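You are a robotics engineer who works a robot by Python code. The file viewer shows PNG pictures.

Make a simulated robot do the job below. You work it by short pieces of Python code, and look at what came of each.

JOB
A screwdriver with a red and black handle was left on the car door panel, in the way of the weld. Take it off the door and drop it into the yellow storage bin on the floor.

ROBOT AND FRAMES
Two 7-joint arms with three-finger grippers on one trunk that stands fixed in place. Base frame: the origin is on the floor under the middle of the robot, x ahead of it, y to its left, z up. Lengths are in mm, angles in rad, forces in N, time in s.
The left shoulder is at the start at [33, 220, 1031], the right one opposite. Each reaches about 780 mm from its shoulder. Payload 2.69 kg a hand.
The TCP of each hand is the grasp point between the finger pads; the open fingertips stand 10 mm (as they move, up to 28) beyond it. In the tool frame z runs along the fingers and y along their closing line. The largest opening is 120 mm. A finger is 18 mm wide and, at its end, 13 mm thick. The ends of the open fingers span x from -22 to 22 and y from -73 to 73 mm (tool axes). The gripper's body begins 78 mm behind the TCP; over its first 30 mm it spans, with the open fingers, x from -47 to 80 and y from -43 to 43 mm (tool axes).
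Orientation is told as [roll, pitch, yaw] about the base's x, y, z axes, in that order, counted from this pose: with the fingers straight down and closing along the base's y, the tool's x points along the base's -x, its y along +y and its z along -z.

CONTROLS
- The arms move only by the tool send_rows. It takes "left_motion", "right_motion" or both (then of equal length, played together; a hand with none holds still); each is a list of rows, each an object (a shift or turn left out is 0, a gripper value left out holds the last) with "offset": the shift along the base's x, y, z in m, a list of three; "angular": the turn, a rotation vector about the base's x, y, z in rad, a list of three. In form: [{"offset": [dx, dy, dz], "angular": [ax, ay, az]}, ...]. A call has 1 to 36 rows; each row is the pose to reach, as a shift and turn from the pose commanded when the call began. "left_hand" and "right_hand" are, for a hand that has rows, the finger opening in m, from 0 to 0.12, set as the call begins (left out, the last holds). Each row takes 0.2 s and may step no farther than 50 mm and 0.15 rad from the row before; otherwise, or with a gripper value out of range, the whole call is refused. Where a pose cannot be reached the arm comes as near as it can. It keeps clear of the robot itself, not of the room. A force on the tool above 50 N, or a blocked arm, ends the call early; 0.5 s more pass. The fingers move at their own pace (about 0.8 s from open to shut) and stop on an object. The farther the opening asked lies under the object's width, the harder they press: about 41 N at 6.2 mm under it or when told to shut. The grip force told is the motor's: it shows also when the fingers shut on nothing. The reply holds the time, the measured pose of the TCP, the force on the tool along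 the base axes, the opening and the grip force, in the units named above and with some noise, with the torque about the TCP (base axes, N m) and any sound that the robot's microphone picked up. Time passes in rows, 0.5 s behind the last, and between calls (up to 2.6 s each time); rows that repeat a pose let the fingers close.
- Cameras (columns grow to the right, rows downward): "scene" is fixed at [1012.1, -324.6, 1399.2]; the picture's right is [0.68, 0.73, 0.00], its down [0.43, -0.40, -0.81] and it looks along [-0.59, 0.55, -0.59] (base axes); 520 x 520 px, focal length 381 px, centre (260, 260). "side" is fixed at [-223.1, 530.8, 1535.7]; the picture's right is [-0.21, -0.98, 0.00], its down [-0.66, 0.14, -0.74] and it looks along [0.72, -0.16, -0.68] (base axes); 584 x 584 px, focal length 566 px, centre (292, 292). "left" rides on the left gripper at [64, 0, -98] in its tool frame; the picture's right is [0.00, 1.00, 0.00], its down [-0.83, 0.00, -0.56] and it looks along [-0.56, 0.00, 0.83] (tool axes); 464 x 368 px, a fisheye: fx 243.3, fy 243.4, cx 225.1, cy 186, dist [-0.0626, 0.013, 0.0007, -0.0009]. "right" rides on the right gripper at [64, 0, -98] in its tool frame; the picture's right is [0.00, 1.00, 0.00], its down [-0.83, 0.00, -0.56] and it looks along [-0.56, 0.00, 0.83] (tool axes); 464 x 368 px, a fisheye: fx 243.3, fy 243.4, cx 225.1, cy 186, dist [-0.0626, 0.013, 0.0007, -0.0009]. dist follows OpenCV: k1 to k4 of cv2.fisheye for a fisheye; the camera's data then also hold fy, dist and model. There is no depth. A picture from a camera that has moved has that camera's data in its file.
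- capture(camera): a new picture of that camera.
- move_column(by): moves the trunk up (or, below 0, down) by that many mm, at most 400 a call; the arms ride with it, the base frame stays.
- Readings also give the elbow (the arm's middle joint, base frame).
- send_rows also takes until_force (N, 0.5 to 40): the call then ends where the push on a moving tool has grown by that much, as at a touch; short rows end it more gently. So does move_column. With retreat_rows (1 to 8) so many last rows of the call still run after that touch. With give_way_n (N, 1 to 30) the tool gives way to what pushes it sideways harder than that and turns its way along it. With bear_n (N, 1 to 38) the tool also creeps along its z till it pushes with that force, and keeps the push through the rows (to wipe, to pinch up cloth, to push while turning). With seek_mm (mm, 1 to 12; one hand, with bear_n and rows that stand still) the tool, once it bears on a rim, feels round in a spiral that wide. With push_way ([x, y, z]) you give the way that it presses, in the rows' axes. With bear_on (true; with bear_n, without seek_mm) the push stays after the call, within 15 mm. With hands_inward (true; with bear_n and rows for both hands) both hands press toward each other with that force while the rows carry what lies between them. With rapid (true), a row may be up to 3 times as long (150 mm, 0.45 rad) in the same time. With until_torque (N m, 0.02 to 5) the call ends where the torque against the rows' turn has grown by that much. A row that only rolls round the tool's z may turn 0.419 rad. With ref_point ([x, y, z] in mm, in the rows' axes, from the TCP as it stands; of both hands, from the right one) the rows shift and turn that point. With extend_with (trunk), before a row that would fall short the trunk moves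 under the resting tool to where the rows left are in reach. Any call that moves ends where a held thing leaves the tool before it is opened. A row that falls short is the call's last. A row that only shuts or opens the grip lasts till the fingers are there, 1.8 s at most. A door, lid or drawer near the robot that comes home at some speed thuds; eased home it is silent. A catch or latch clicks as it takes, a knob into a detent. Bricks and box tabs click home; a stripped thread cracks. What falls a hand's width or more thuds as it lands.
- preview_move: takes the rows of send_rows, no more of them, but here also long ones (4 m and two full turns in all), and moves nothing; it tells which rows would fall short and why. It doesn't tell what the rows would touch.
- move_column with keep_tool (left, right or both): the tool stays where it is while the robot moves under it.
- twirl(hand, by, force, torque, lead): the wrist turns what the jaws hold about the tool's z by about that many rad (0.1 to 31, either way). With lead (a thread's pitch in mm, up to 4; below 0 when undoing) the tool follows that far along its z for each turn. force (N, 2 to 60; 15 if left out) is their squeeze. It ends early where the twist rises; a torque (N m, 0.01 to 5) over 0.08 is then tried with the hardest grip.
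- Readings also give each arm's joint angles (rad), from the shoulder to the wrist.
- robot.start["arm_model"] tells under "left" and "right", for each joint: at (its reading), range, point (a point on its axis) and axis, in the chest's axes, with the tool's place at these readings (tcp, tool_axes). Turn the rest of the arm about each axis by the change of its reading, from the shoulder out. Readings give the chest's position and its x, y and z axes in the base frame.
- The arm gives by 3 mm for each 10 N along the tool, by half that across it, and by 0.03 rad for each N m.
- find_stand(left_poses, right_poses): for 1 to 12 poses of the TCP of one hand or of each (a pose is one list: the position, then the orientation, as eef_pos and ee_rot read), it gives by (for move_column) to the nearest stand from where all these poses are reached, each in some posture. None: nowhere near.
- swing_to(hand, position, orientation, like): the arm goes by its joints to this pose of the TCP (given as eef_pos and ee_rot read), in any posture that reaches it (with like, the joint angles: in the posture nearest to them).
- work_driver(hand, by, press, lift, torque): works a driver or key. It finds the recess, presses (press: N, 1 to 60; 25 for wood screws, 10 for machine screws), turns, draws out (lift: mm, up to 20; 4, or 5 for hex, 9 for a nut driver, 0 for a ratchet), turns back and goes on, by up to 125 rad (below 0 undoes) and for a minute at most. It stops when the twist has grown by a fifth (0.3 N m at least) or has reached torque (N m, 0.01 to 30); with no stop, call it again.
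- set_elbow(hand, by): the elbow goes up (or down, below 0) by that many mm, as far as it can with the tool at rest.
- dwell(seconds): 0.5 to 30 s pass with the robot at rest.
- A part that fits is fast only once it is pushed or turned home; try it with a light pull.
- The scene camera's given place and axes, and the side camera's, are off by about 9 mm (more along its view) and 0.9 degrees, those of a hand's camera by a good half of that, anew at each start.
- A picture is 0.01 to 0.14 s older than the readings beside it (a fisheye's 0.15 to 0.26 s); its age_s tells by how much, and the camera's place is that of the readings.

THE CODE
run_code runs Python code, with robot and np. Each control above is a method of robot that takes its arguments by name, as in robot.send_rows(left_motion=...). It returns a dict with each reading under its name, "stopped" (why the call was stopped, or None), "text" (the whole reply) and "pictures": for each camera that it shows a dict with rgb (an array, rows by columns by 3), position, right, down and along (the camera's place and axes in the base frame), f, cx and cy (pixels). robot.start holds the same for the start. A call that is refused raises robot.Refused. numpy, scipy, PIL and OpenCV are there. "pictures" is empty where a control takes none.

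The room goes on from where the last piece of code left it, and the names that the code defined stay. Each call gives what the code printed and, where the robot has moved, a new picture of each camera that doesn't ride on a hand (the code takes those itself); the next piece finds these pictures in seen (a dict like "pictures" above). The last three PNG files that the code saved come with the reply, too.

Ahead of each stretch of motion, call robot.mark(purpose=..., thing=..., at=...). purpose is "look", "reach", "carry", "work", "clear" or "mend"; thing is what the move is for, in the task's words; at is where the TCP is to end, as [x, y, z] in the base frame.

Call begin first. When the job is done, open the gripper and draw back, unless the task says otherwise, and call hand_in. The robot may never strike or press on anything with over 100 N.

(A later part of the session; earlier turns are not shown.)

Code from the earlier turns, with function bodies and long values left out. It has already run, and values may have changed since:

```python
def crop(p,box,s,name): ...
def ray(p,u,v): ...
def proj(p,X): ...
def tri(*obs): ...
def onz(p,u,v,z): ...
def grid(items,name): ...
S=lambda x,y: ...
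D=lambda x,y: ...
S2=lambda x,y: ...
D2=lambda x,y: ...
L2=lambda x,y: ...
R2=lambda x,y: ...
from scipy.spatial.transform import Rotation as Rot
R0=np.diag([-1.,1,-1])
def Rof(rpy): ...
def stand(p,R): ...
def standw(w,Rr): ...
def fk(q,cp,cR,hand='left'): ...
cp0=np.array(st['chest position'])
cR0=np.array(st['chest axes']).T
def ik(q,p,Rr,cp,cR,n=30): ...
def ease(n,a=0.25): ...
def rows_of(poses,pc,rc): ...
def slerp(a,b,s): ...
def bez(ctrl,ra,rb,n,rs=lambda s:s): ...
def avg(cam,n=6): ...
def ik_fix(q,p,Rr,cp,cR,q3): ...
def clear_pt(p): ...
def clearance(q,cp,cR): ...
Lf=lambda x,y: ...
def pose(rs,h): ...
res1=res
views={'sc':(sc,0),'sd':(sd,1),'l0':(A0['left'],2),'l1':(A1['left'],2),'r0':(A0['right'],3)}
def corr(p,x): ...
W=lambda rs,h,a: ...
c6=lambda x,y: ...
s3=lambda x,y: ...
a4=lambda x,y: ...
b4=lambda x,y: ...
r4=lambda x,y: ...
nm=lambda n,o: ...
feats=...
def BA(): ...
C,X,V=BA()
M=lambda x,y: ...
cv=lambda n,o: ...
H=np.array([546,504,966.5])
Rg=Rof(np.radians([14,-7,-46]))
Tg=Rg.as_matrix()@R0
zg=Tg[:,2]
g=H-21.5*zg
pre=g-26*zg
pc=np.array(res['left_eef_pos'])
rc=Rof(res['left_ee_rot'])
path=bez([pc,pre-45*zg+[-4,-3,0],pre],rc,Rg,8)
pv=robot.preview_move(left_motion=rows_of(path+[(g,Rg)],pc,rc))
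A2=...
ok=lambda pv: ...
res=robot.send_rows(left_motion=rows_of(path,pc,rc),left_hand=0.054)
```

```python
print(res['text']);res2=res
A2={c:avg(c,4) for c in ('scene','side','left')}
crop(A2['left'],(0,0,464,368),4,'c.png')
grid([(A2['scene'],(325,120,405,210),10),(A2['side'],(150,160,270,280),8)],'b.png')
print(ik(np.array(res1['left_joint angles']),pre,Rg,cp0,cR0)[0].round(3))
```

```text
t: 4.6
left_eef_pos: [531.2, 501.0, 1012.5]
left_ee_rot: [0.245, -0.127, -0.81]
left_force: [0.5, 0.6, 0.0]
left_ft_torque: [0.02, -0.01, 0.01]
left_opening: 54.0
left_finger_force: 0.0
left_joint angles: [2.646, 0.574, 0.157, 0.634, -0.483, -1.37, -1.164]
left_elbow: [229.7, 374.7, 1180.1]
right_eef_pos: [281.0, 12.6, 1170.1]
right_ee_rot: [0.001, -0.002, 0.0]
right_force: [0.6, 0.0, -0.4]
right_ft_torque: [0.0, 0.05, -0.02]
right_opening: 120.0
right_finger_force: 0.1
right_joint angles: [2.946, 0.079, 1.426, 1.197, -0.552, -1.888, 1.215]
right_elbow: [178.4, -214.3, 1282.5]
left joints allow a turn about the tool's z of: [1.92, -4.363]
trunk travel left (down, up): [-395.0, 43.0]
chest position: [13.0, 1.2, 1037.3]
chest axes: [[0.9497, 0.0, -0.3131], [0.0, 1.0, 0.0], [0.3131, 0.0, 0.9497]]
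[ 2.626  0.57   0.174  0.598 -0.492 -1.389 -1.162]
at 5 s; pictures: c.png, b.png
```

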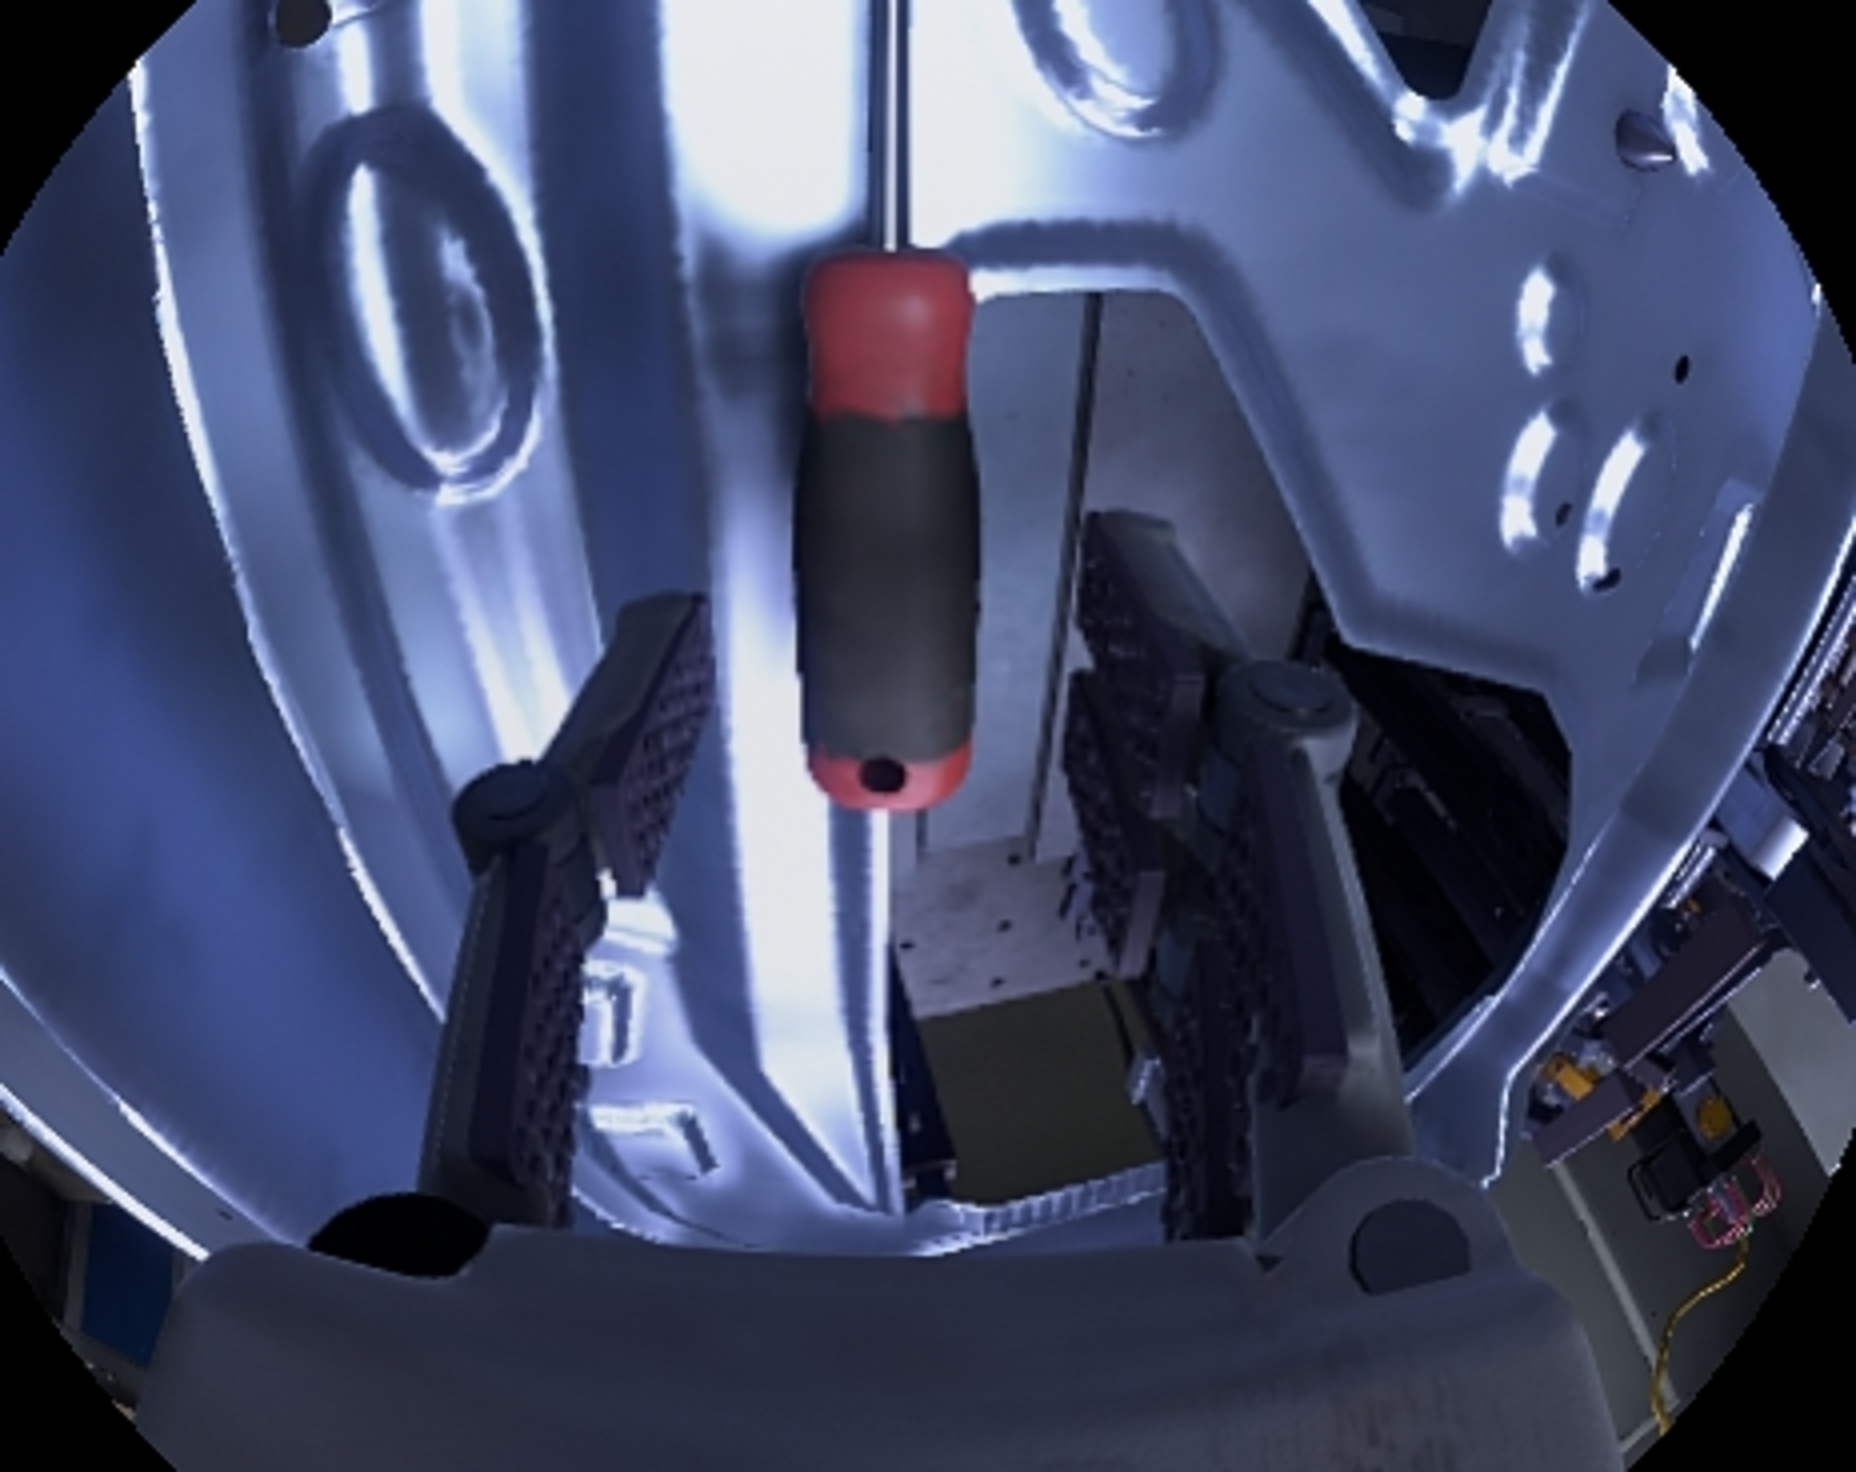

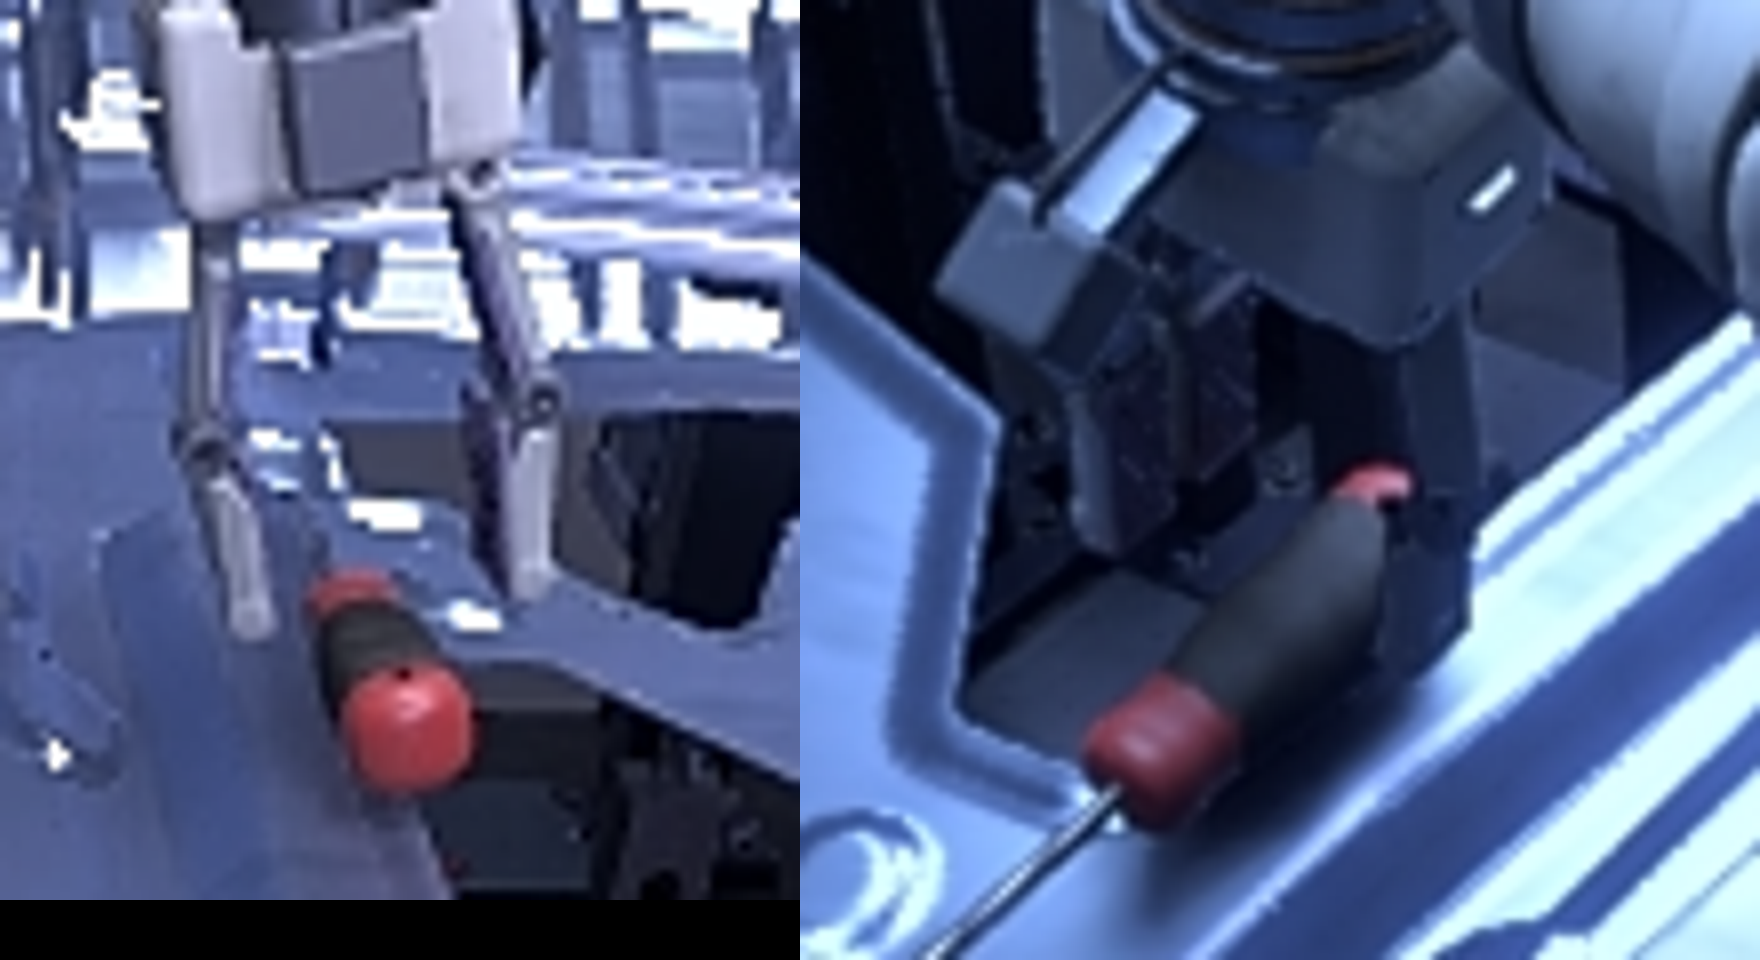

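```python
views['l2']=(A2['left'],2);d4=lambda x,y:('l2',x/4,y/4)
feats['hole'].append(d4(882,774));feats['dh'].append(d4(300,19));feats['sh'].append(d4(1682,369));feats['sh2'].append(d4(1607,579));feats['collar'].append(d4(889,335))
C,X,V=BA()
for n in ('hole','collar','dh','sh','sh2','c1','bBN','bBF','bFN','bFF'):print(n,X[n],[round(float(np.linalg.norm(proj(V[v],X[n])-[a,b])),1) for v,a,b in feats[n]])
t,T=pose(res2,'left')
print('cam in tool',T.T@(A2['left']['position']-t))
inT=lambda x:(T.T@(np.array(x)-t)).round(1)
print('hole',inT(X['hole']),'collar',inT(X['collar']),'H',inT(H))
M=lambda x,y:(V['l2'],x/4,y/4)
for v,a,b,z in ((300,803,974,963),(550,794,980,965.5),(640,798,978,967),(740,806,972,968.5)):
    o,da=ray(*M(a,v));_,db=ray(*M(b,v));c=onz(*M((a+b)/2,v),z)
    print(v,c,inT(c),round(np.linalg.norm(c-o)*np.linalg.norm(da-db),1))
for zt in (24,26,28):
    print(zt,(proj(V['sc'],W(res2,'left',(-9,-33.5,zt-6)))-[325,120])*10,(proj(V['sc'],W(res2,'left',(-22,33.5,zt-6)))-[325,120])*10,proj(V['lt'],(9,-27,zt))*4,proj(V['lt'],(22,27,zt))*4)
print((proj(V['sc'],H)-[325,120])*10)
```

```text
rms 0.7195454619812109 3.0046886841608966
[[ 1.1  0.2 -1.5 -0.8  0.6 -0.8]
 [-0.6  0.  -0.7  0.   0.1  0.3]
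 [ 0.7 -0.6 -0.8 -1.3 -1.8 -1. ]
 [ 0.7  0.3  1.9  0.1 -0.  -1. ]]
hole [561.9 478.6 981.1] [0.6, 0.6, 0.5, 1.7, 1.3]
collar [513.9 533.9 963.3] [0.4, 0.4, 1.9, 0.5]
dh [399.5 518.5 934.4] [1.0, 1.4, 0.4, 0.5]
sh [687.7 708.5 944. ] [0.7, 0.4, 0.3, 0.9]
sh2 [732.6 648.7 948. ] [0.7, 0.6, 0.9]
c1 [551.6 574.6 951. ] [1.0, 0.8, 0.4, 1.4]
bBN [402.2 287.5 128. ] [0.4, 0.3, 0.6, 0.1]
bBF [540.  331.6 130. ] [0.6, 1.0, 1.2]
bFN [471.8  71.7 132. ] [0.7, 0.1, 0.3, 1.4]
bFF [611.9 115.4 132.3] [0.9, 0.0, 1.0, 0.6]
cam in tool [ 63.13634262   0.30197881 -98.01699368]
hole [-33.1  -2.1  36.5] collar [41.7 -0.9 45.4] H [-2.1  1.1 48.4]
300 [509.6 537.8 963. ] [47.5 -1.2 44.9] 25.2
550 [539.  506.9 965.5] [ 4.9 -1.9 47.7] 30.7
640 [551.1 494.5 967. ] [-12.5  -1.9  48.5] 31.3
740 [566.3 478.8 968.5] [-34.4  -2.   49.7] 31.0
24 [249.0919845  602.55041182] [523.6190667  564.15639596] [708.39977163 597.13766579] [1091.1854053   514.63367124]
26 [249.98847817 609.90155635] [524.27296921 571.70991422] [710.92544077 591.23104439] [1088.83040546  509.61440156]
28 [250.88329491 617.23895018] [524.92562103 579.2489852 ] [713.39601644 585.47284274] [1086.53256973  504.73245468]
[391.29699308 677.83775859]
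at 5 s; pictures: none, as the robot has not moved
```

```python
d=T@np.array([-3,-1.2,26.5]);g=t+d
robot.mark(purpose='reach',thing='screwdriver',at=[float(x) for x in g])
res=robot.send_rows(left_motion=[{'offset':[float(x) for x in d*s/1000]} for s in (0.2,0.4,0.6,0.78,0.92,1)],until_force=5)
print(res['text'])
if np.linalg.norm(np.array(res['left_eef_pos'])-g)<3.5:
    res=robot.send_rows(left_motion=[{'offset':[0,0,0]}],left_hand=0.0)
    print(res['text'])
res3=res
A3={c:avg(c,2) for c in ('scene','left')}
crop(A3['left'],(0,0,464,368),3,'c.png')
crop(A3['scene'],(325,130,405,220),10,'b.png')
```

```text
t: 6.3
left_eef_pos: [541.4, 498.9, 987.2]
left_ee_rot: [0.246, -0.127, -0.81]
left_force: [0.7, -0.4, 0.1]
left_ft_torque: [0.04, 0.01, -0.01]
left_opening: 54.0
left_finger_force: 0.0
left_joint angles: [2.608, 0.579, 0.161, 0.663, -0.478, -1.306, -1.154]
left_elbow: [236.9, 375.3, 1172.0]
right_eef_pos: [281.1, 12.5, 1170.0]
right_ee_rot: [0.001, -0.002, 0.0]
right_force: [0.6, -0.2, 0.0]
right_ft_torque: [0.01, -0.01, 0.01]
right_opening: 120.0
right_finger_force: 0.0
right_joint angles: [2.946, 0.079, 1.426, 1.197, -0.552, -1.888, 1.215]
right_elbow: [178.4, -214.3, 1282.5]
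left joints allow a turn about the tool's z of: [1.92, -4.363]
trunk travel left (down, up): [-395.0, 43.0]
chest position: [13.0, 1.2, 1037.3]
chest axes: [[0.9497, 0.0, -0.3131], [0.0, 1.0, 0.0], [0.3131, 0.0, 0.9497]]
t: 7.3
left_eef_pos: [541.4, 499.0, 987.2]
left_ee_rot: [0.246, -0.127, -0.81]
left_force: [-0.3, 0.4, 0.5]
left_mean force: [0.14, -0.23, 0.25]
left_ft_torque: [-0.01, -0.03, 0.0]
left_opening: 32.1
left_finger_force: 41.1
left_joint angles: [2.608, 0.581, 0.161, 0.665, -0.478, -1.306, -1.154]
left_elbow: [236.9, 375.3, 1172.0]
right_eef_pos: [281.1, 12.6, 1169.9]
right_ee_rot: [0.001, -0.002, 0.0]
right_force: [-0.2, -1.0, -0.7]
right_mean force: [-0.09, -0.15, 0.12]
right_ft_torque: [-0.02, -0.01, 0.03]
right_opening: 120.0
right_finger_force: 0.0
right_joint angles: [2.946, 0.079, 1.426, 1.197, -0.55, -1.888, 1.215]
right_elbow: [178.4, -214.3, 1282.5]
left joints allow a turn about the tool's z of: [1.92, -4.363]
trunk travel left (down, up): [-395.0, 43.0]
chest position: [13.0, 1.2, 1037.3]
chest axes: [[0.9497, 0.0, -0.3132], [0.0, 1.0, 0.0], [0.3132, 0.0, 0.9497]]
at 7 s; pictures: scene, side, c.png, b.png
```

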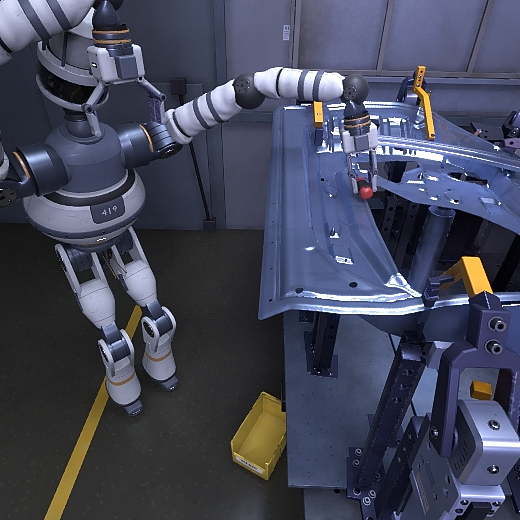

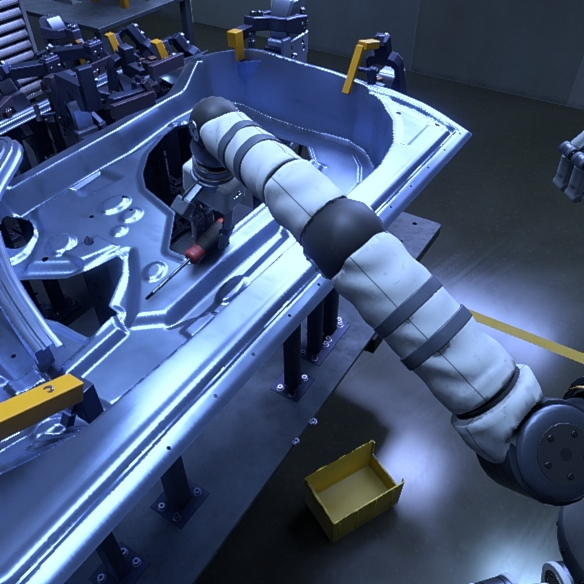

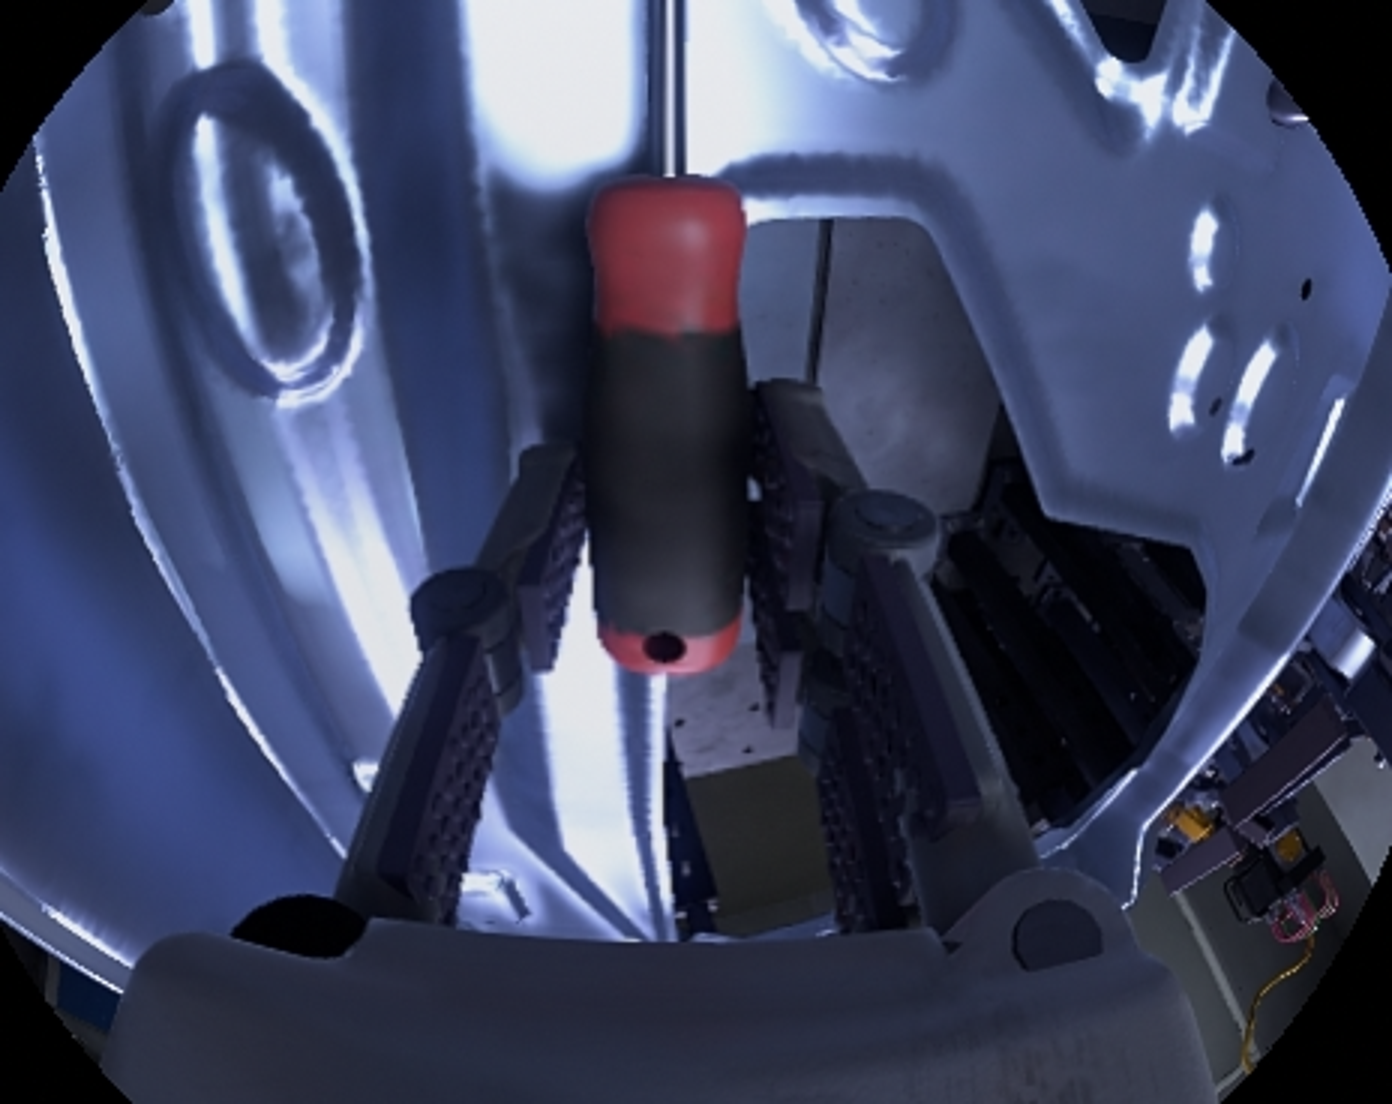

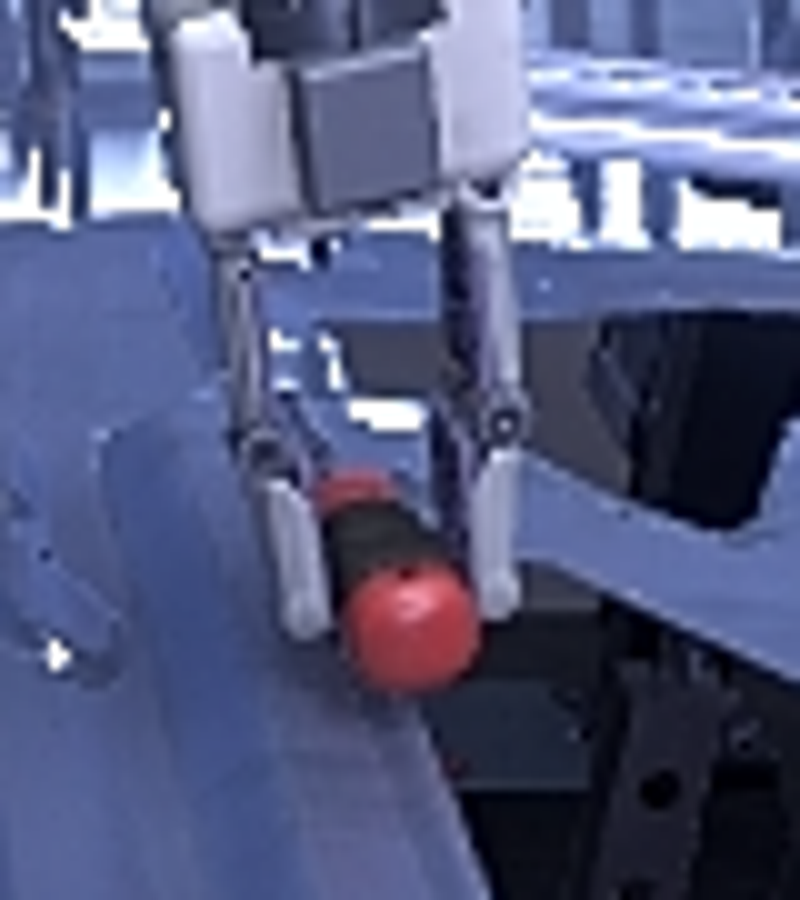

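```python
print('bracket',tri((V['sd'],1118/3,1058/3),(V['r0'],1060/4,647/4),(V['l0'],655/4,627/4)),tri((V['sd'],1162/3,995/3),(V['r0'],995/4,690/4),(V['l0'],598/4,690/4)))
print('plate edge',[onz(V['sd'],u/3,v/3,570) for u,v in ((1257,815),(1000,1180),(600,1730))])
print('door edge',[onz(V['sd'],u/3,v/3,1008) for u,v in ((1415,403),(1020,845),(545,1370))])
from scipy.interpolate import splprep,splev,BSpline
def spline_path(ctrl,rots,n,a=0.15):
    ctrl=np.array(ctrl,float);m=len(ctrl);k=min(3,m-1)
    kn=np.r_[np.zeros(k),np.linspace(0,1,m-k+1),np.ones(k)]
    B=BSpline(kn,np.c_[ctrl,np.array(rots,float)],k);Tt=np.linspace(0,1,400);Xs=B(Tt)
    Ls=np.r_[0,np.cumsum(np.linalg.norm(np.diff(Xs[:,:3],axis=0),axis=1))]
    o=B(np.interp(ease(n,a)*Ls[-1],Ls,Tt));return [(x[:3],Rof(np.radians(x[3:]))) for x in o]
def clear_pt(p):
    s=(p[0]+p[1])/2**.5
    return np.hypot(max(0,692/2**.5-s),max(0,p[2]-1025,1000-p[2])),np.hypot(max(0,755/2**.5-s),max(0,p[2]-575,480-p[2]))
def chest(by):
    sx=np.interp(-by,[0,100,200,300,400],[33,65,85,108,128]);pt=np.interp(-by,[0,400],[0.32,0.85])
    cR=Rot.from_euler('y',pt).as_matrix();return np.array([sx,0,1031+by])-cR@[20,0,0],cR
pc=np.array(res3['left_eef_pos']);rc=Rof(res3['left_ee_rot']);e0=np.degrees(res3['left_ee_rot'])
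ctrl=[pc,pc+[-12,-4,55],(500,465,1108),(455,330,1110),(425,170,1100),(425,115,990),(445,90,800),(465,90,600)]
rots=[e0,e0+[1,0,0],(17,-6,-46),(14,-3,-47),(12,0,-48),(12,0,-48),(12,0,-49),(14,-3,-50)]
path=spline_path(ctrl,rots,30)
print(robot.preview_move(left_motion=rows_of(path,pc,rc))['text'])
q=np.array(res3['left_joint angles']);pp=pc
for p,r_ in path:
    q,e=ik(q,p,r_,cp0,cR0);F=fk(q,cp0,cR0)[2];print(p.round(),round(np.linalg.norm(p-pp)),q.round(2),round(e,1),F[3].round(),F[5].round(),list(clearance(q,cp0,cR0).values()));pp=p
for by in range(-20,-381,-20):
    cp,cR=chest(by);q,e=ik(q,p+[0,0,by],r_,cp,cR);F=fk(q,cp,cR)[2]
    if by%60==-20%60:print(by,q.round(2),round(e,1),F[3].round(),F[5].round(),list(clearance(q,cp,cR).values()))
for p2,r2 in spline_path([p+[0,0,by],(520,150,210),(535,161,75)],[rots[-1],(15,-5,-50),(15,-5,-50)],8):
    q,e=ik(q,p2,r2,cp,cR);F=fk(q,cp,cR)[2];print(p2.round(),q.round(2),round(e,1),F[3].round(),F[5].round(),list(clearance(q,cp,cR).values()))
```

```text
bracket (array([613.9, 153.9, 518.1]), [1.9, 2.9, 1.4]) (array([660.8,  98.1, 532.4]), [3.7, 6.6, 9.6])
plate edge [array([813.3, -37.5, 570. ]), array([478.3, 290.5, 570. ]), array([166.6, 603.9, 570. ])]
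door edge [array([ 718.9,  -41.9, 1008. ]), array([ 347.3,  338.8, 1008. ]), array([ 114.4,  579.8, 1008. ])]
every row is in reach
[541. 499. 991.] 4 [ 2.61  0.58  0.16  0.65 -0.48 -1.32 -1.16] 0.1 [ 237.  374. 1172.] [ 483.  481. 1203.] [94, 95, -19, -30, 23]
[ 538.  498. 1003.] 12 [ 2.63  0.57  0.16  0.65 -0.48 -1.34 -1.15] 0.1 [ 234.  373. 1177.] [ 479.  479. 1214.] [99, 101, -7, -30, 12]
[ 533.  494. 1022.] 20 [ 2.67  0.56  0.15  0.65 -0.49 -1.37 -1.15] 0.0 [ 229.  370. 1186.] [ 474.  475. 1233.] [109, 112, 12, -30, -5]
[ 524.  487. 1047.] 28 [ 2.74  0.54  0.14  0.68 -0.5  -1.4  -1.13] 0.0 [ 220.  366. 1200.] [ 465.  466. 1258.] [125, 130, 37, -17, -5]
[ 511.  470. 1076.] 36 [ 2.85  0.51  0.12  0.77 -0.52 -1.42 -1.08] 0.1 [ 204.  358. 1222.] [ 451.  446. 1286.] [147, 157, 66, 11, 9]
[ 497.  444. 1095.] 36 [ 2.95  0.47  0.1   0.9  -0.53 -1.42 -1.01] 0.1 [ 185.  348. 1244.] [ 439.  417. 1306.] [170, 183, 85, 30, 31]
[ 484.  412. 1104.] 36 [ 2.97  0.62  0.52  1.03 -0.92 -1.55 -0.76] 0.0 [ 171.  377. 1234.] [ 428.  384. 1316.] [159, 174, 95, 40, 42]
[ 472.  378. 1108.] 36 [ 2.97  0.66  0.68  1.15 -1.01 -1.62 -0.62] 0.0 [ 167.  383. 1232.] [ 420.  350. 1320.] [157, 172, 98, 43, 48]
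[ 462.  344. 1108.] 36 [ 2.96  0.66  0.79  1.24 -1.04 -1.67 -0.5 ] 0.0 [ 167.  382. 1232.] [ 413.  315. 1321.] [158, 173, 99, 44, 50]
[ 453.  309. 1107.] 36 [ 2.97  0.63  0.82  1.31 -1.01 -1.67 -0.4 ] 0.0 [ 168.  373. 1239.] [ 408.  280. 1321.] [164, 181, 98, 43, 51]
[ 446.  274. 1105.] 36 [ 2.96  0.58  0.86  1.36 -0.98 -1.67 -0.31] 0.0 [ 171.  362. 1245.] [ 403.  245. 1320.] [170, 189, 96, 41, 50]
[ 439.  239. 1101.] 36 [ 2.96  0.53  0.88  1.4  -0.94 -1.66 -0.23] 0.0 [ 175.  347. 1251.] [ 399.  210. 1315.] [177, 198, 94, 36, 48]
[ 433.  205. 1091.] 36 [ 2.95  0.47  0.91  1.44 -0.9  -1.63 -0.15] 0.0 [ 181.  331. 1256.] [ 395.  175. 1307.] [183, 206, 93, 37, 47]
[ 428.  174. 1075.] 36 [ 2.93  0.42  0.92  1.49 -0.88 -1.59 -0.07] 0.0 [ 188.  317. 1258.] [ 393.  144. 1290.] [186, 210, 89, 43, 54]
[ 426.  150. 1048.] 36 [ 2.9   0.38  0.93  1.55 -0.88 -1.51  0.  ] 0.0 [ 196.  306. 1256.] [ 392.  120. 1264.] [186, 209, 81, 51, 64]
[ 427.  134. 1016.] 36 [ 2.86  0.35  0.92  1.62 -0.9  -1.43  0.07] 0.0 [ 207.  299. 1251.] [ 393.  104. 1232.] [183, 191, 71, 61, 75]
[428. 123. 982.] 36 [ 2.81  0.33  0.9   1.67 -0.93 -1.34  0.13] 0.0 [ 218.  292. 1244.] [ 394.   93. 1198.] [178, 167, 65, 71, 89]
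[431. 115. 947.] 36 [ 2.76  0.3   0.87  1.71 -0.97 -1.25  0.18] 0.0 [ 231.  285. 1235.] [ 397.   84. 1163.] [172, 145, 66, 82, 111]
[434. 108. 912.] 36 [ 2.7   0.27  0.84  1.74 -1.02 -1.17  0.23] 0.0 [ 244.  276. 1224.] [ 400.   78. 1128.] [164, 125, 70, 92, 137]
[437. 103. 877.] 36 [ 2.64  0.24  0.81  1.75 -1.07 -1.09  0.28] 0.0 [ 257.  267. 1211.] [ 402.   73. 1092.] [155, 109, 78, 103, 166]
[441.  99. 841.] 36 [ 2.57  0.2   0.77  1.75 -1.13 -1.01  0.33] 0.0 [ 270.  257. 1196.] [ 405.   69. 1057.] [144, 99, 87, 122, 197]
[444.  96. 806.] 36 [ 2.5   0.16  0.73  1.74 -1.19 -0.93  0.38] 0.0 [ 283.  247. 1179.] [ 407.   67. 1021.] [130, 91, 94, 145, 229]
[448.  94. 770.] 36 [ 2.43  0.12  0.69  1.72 -1.25 -0.86  0.43] 0.0 [ 294.  236. 1160.] [410.  65. 985.] [115, 83, 101, 172, 215]
[451.  92. 735.] 36 [ 2.35  0.08  0.64  1.68 -1.31 -0.8   0.48] 0.0 [ 305.  225. 1138.] [411.  64. 950.] [99, 77, 109, 180, 186]
[455.  91. 699.] 36 [ 2.26  0.04  0.6   1.62 -1.37 -0.74  0.52] 0.0 [ 313.  215. 1114.] [413.  63. 914.] [84, 72, 123, 155, 160]
[459.  90. 663.] 36 [ 2.17  0.    0.56  1.55 -1.43 -0.69  0.56] 0.0 [ 319.  205. 1087.] [415.  63. 878.] [72, 69, 143, 133, 138]
[461.  90. 636.] 28 [ 2.09 -0.02  0.53  1.49 -1.47 -0.65  0.58] 0.0 [ 323.  198. 1065.] [416.  64. 850.] [65, 67, 153, 120, 126]
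[463.  90. 616.] 20 [ 2.04 -0.04  0.51  1.43 -1.49 -0.63  0.6 ] 0.0 [ 324.  194. 1048.] [416.  64. 830.] [63, 67, 141, 114, 120]
[465.  90. 604.] 12 [ 2.   -0.05  0.5   1.4  -1.51 -0.62  0.6 ] 0.0 [ 324.  191. 1037.] [417.  64. 818.] [63, 67, 133, 111, 119]
[465.  90. 600.] 4 [ 1.99 -0.05  0.49  1.39 -1.51 -0.61  0.6 ] 0.0 [ 324.  191. 1034.] [417.  64. 814.] [64, 68, 131, 110, 118]
-20 [ 2.02 -0.06  0.49  1.41 -1.53 -0.61  0.64] 0.0 [ 330.  190. 1017.] [417.  64. 794.] [59, 63, 122, 109, 118]
-80 [ 2.13 -0.07  0.47  1.51 -1.62 -0.59  0.78] 0.0 [349. 187. 964.] [417.  64. 734.] [54, 58, 107, 109, 118]
-140 [ 2.22 -0.07  0.46  1.57 -1.69 -0.59  0.87] 0.1 [363. 186. 909.] [417.  64. 674.] [74, 78, 106, 112, 127]
-200 [ 2.31 -0.07  0.47  1.63 -1.75 -0.6   0.95] 0.1 [375. 186. 851.] [417.  64. 614.] [113, 117, 107, 126, 159]
-260 [ 2.4  -0.07  0.47  1.68 -1.82 -0.62  1.04] 0.1 [389. 187. 793.] [417.  64. 554.] [161, 123, 119, 144, 203]
-320 [ 2.48 -0.06  0.49  1.74 -1.89 -0.64  1.11] 0.1 [402. 189. 733.] [417.  64. 494.] [134, 101, 133, 176, 253]
-380 [ 2.55 -0.05  0.5   1.78 -1.94 -0.67  1.17] 0.1 [414. 191. 672.] [417.  64. 434.] [82, 75, 147, 219, 306]
[473.  98. 218.] [ 2.55 -0.03  0.48  1.77 -1.95 -0.65  1.15] 0.0 [415. 197. 671.] [424.  73. 431.] [77, 69, 137, 213, 303]
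[490. 117. 207.] [ 2.52  0.    0.45  1.71 -1.97 -0.61  1.11] 0.0 [416. 209. 663.] [439.  93. 420.] [65, 54, 117, 209, 304]
[505. 132. 189.] [ 2.47  0.03  0.41  1.62 -1.99 -0.56  1.08] 0.0 [417. 216. 647.] [451. 109. 401.] [50, 42, 107, 215, 315]
[516. 143. 166.] [ 2.4   0.03  0.39  1.52 -1.99 -0.52  1.04] 0.0 [415. 219. 626.] [461. 120. 378.] [37, 34, 107, 231, 334]
[524. 151. 140.] [ 2.31  0.03  0.36  1.4  -1.98 -0.48  0.99] 0.1 [412. 219. 601.] [469. 128. 353.] [29, 32, 117, 252, 358]
[529. 156. 114.] [ 2.22  0.02  0.35  1.26 -1.93 -0.44  0.92] 0.1 [406. 216. 574.] [474. 134. 326.] [32, 36, 134, 276, 383]
[534. 160.  86.] [ 2.12  0.    0.33  1.11 -1.85 -0.4   0.81] 0.1 [397. 211. 546.] [478. 137. 299.] [42, 44, 155, 302, 410]
[535. 161.  75.] [ 2.07 -0.    0.33  1.03 -1.79 -0.39  0.74] 0.0 [391. 210. 532.] [479. 138. 287.] [47, 49, 164, 313, 421]
at 7 s; pictures: scene, side
```

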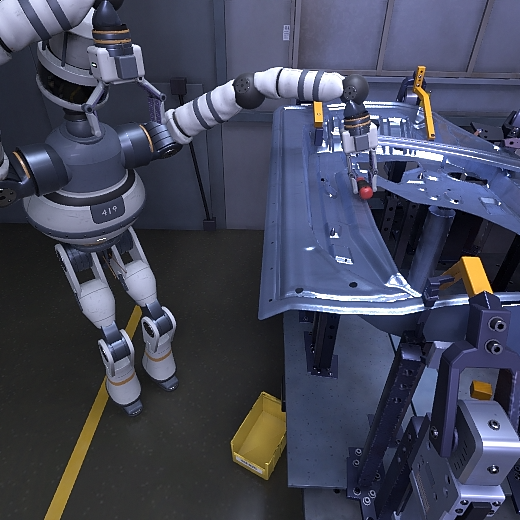

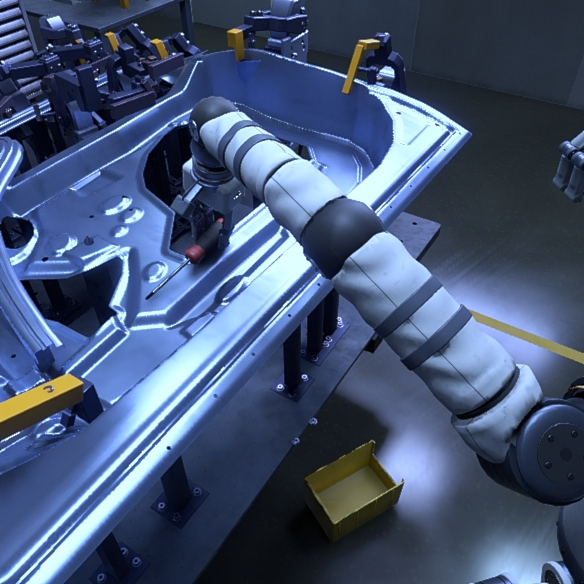

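```python
best=[]
for c2,c3,c4,ro2,ro3 in (((505,465,1108),(480,330,1112),(440,165,1102),16,12),((508,468,1108),(490,335,1112),(445,160,1104),16,10),((505,470,1110),(480,340,1112),(440,160,1104),15,7),((505,470,1110),(495,340,1112),(450,150,1106),15,8)):
    ctrl=[pc,pc+[-12,-4,55],c2,c3,c4,(428,105,990),(445,85,800),(465,85,590)]
    rots=[e0,e0+[1,0,0],(ro2,-6,-46),(ro3,-3,-47),(8,0,-48),(10,0,-48),(12,0,-49),(14,-3,-50)]
    path=spline_path(ctrl,rots,30)
    q=np.array(res3['left_joint angles']);Q=[q];cl=[]
    for p,r_ in path:
        q,e=ik(q,p,r_,cp0,cR0);Q.append(q);cl.append(list(clearance(q,cp0,cR0).values()))
    Q=np.array(Q);print(np.abs(np.diff(Q,axis=0)).max().round(2),Q[:,3].min().round(2),Q[:16,2].round(2),np.min(cl[7:],axis=0),Q[-1].round(2));best.append(path)
```

```text
0.29 0.64 [0.16 0.16 0.16 0.15 0.14 0.13 0.12 0.13 0.42 0.57 0.62 0.67 0.72 0.75
 0.76 0.77] [101  97  64  35  46] [ 2.02 -0.23  0.27  1.34 -1.22 -0.43  0.52]
0.18 0.63 [0.16 0.16 0.16 0.15 0.15 0.14 0.13 0.14 0.16 0.33 0.49 0.57 0.64 0.68
 0.72 0.73] [111  98  64  35  46] [ 2.03 -0.27  0.22  1.34 -1.13 -0.39  0.48]
0.19 0.62 [0.16 0.16 0.16 0.15 0.15 0.14 0.14 0.15 0.16 0.35 0.51 0.63 0.67 0.72
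 0.74 0.75] [107  98  65  37  47] [ 2.02 -0.25  0.24  1.34 -1.17 -0.41  0.5 ]
0.16 0.62 [0.16 0.16 0.16 0.15 0.15 0.14 0.14 0.15 0.17 0.19 0.3  0.46 0.58 0.63
 0.69 0.7 ] [118  98  65  36  47] [ 2.04 -0.3   0.18  1.34 -1.05 -0.36  0.44]
at 7 s; pictures: none, as the robot has not moved
```

```python
tr,Tr=pose(res3,'right')
rp=[tr+Tr@np.array(a,float) for a in [(x,y,z) for x in(-22,22) for y,z in ((73,10),(80,-40),(55,-65))]+[(x,43,z) for x in (-47,0,47,80) for z in (-78,-110,-140)]]
def rgap(q):
    t_,T_,F=fk(q,cp0,cR0)
    return min(np.linalg.norm(a+(b-a)*s-x) for a,b in ((F[1],F[3]),(F[3],F[5]),(F[5],t_)) for s in np.linspace(0,1,15) for x in rp)-50
best=[]
for c2,c3,c4,c5,c6_,c7 in (((505,470,1110),(480,340,1112),(440,160,1104),(428,105,990),(445,85,800),(465,85,590)),
                      ((505,470,1110),(480,340,1112),(425,170,1104),(425,120,990),(450,110,800),(475,105,585)),
                      ((505,470,1110),(480,340,1112),(420,175,1104),(420,130,990),(450,120,800),(480,110,585))):
    ctrl=[pc,pc+[-12,-4,55],c2,c3,c4,c5,c6_,c7]
    rots=[e0,e0+[1,0,0],(15,-6,-46),(9,-3,-47),(8,0,-48),(10,0,-48),(12,0,-49),(14,-3,-50)]
    path=spline_path(ctrl,rots,30)
    q=np.array(res3['left_joint angles']);Q=[q];cl=[]
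    for p,r_ in path:
        q,e=ik(q,p,r_,cp0,cR0);Q.append(q);cl.append(list(clearance(q,cp0,cR0).values())+[round(rgap(q))])
    Q=np.array(Q);print(np.abs(np.diff(Q,axis=0)).max().round(2),np.min(cl[7:],axis=0),Q[-1].round(2),robot.preview_move(left_motion=rows_of(path,pc,rc))['text']);best.append(path)
```

```text
0.26 [105  98  65  37  47  12] [ 2.02 -0.24  0.25  1.34 -1.19 -0.42  0.51] every row is in reach
0.27 [76 74 56 37 48 25] [ 1.98 -0.12  0.34  1.32 -1.34 -0.49  0.5 ] every row is in reach
0.27 [65 64 53 37 48 30] [ 1.96 -0.07  0.39  1.3  -1.38 -0.53  0.48] every row is in reach
at 7 s; pictures: scene, side
```

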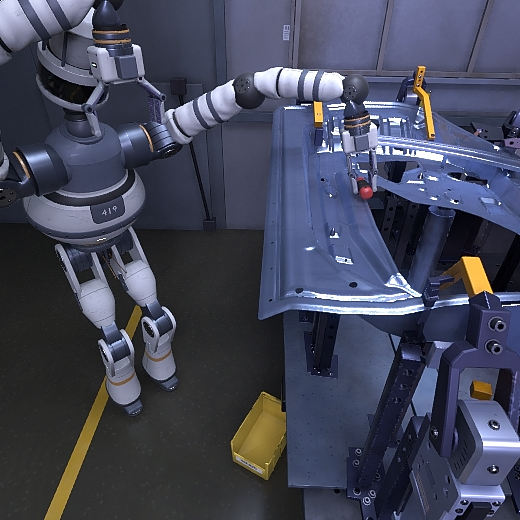

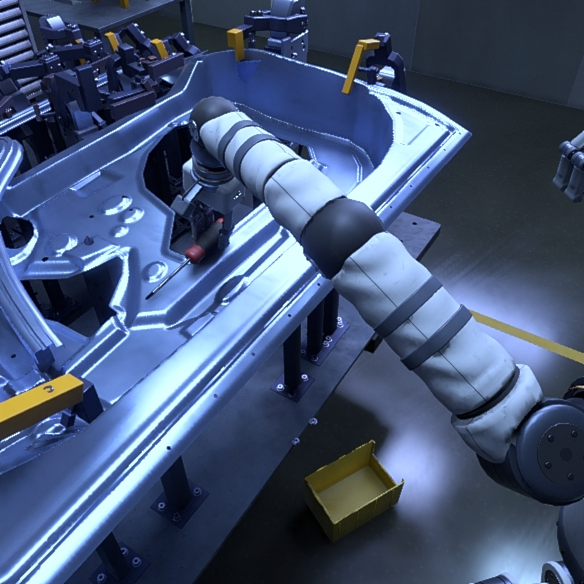

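```python
path=best[1]
robot.mark(purpose='carry',thing='screwdriver',at=[float(x) for x in path[-1][0]])
res=robot.send_rows(left_motion=rows_of(path,pc,rc));res4=res
print(res['text'])
A4={c:avg(c,4) for c in ('left',)}
crop(A4['left'],(0,0,464,368),4,'c.png')
```

```text
t: 13.7
left_eef_pos: [474.5, 105.2, 584.4]
left_ee_rot: [0.246, -0.053, -0.869]
left_force: [-0.9, 0.3, -0.5]
left_ft_torque: [-0.07, -0.02, -0.04]
left_opening: 32.1
left_finger_force: 40.5
left_joint angles: [1.883, 0.058, 0.62, 1.316, -1.635, -0.705, 0.543]
left_elbow: [320.9, 221.4, 1003.9]
right_eef_pos: [281.2, 12.6, 1170.0]
right_ee_rot: [0.001, -0.002, 0.0]
right_force: [-0.4, 0.5, 0.0]
right_ft_torque: [0.03, -0.05, -0.02]
right_opening: 120.0
right_finger_force: 0.1
right_joint angles: [2.948, 0.077, 1.426, 1.196, -0.55, -1.89, 1.215]
right_elbow: [178.4, -214.3, 1282.5]
left joints allow a turn about the tool's z of: [3.491, -2.443]
trunk travel left (down, up): [-395.0, 43.0]
chest position: [13.3, 1.2, 1036.9]
chest axes: [[0.9493, 0.0, -0.3143], [0.0, 1.0, 0.0], [0.3143, 0.0, 0.9493]]
at 14 s; pictures: scene, side, c.png
```

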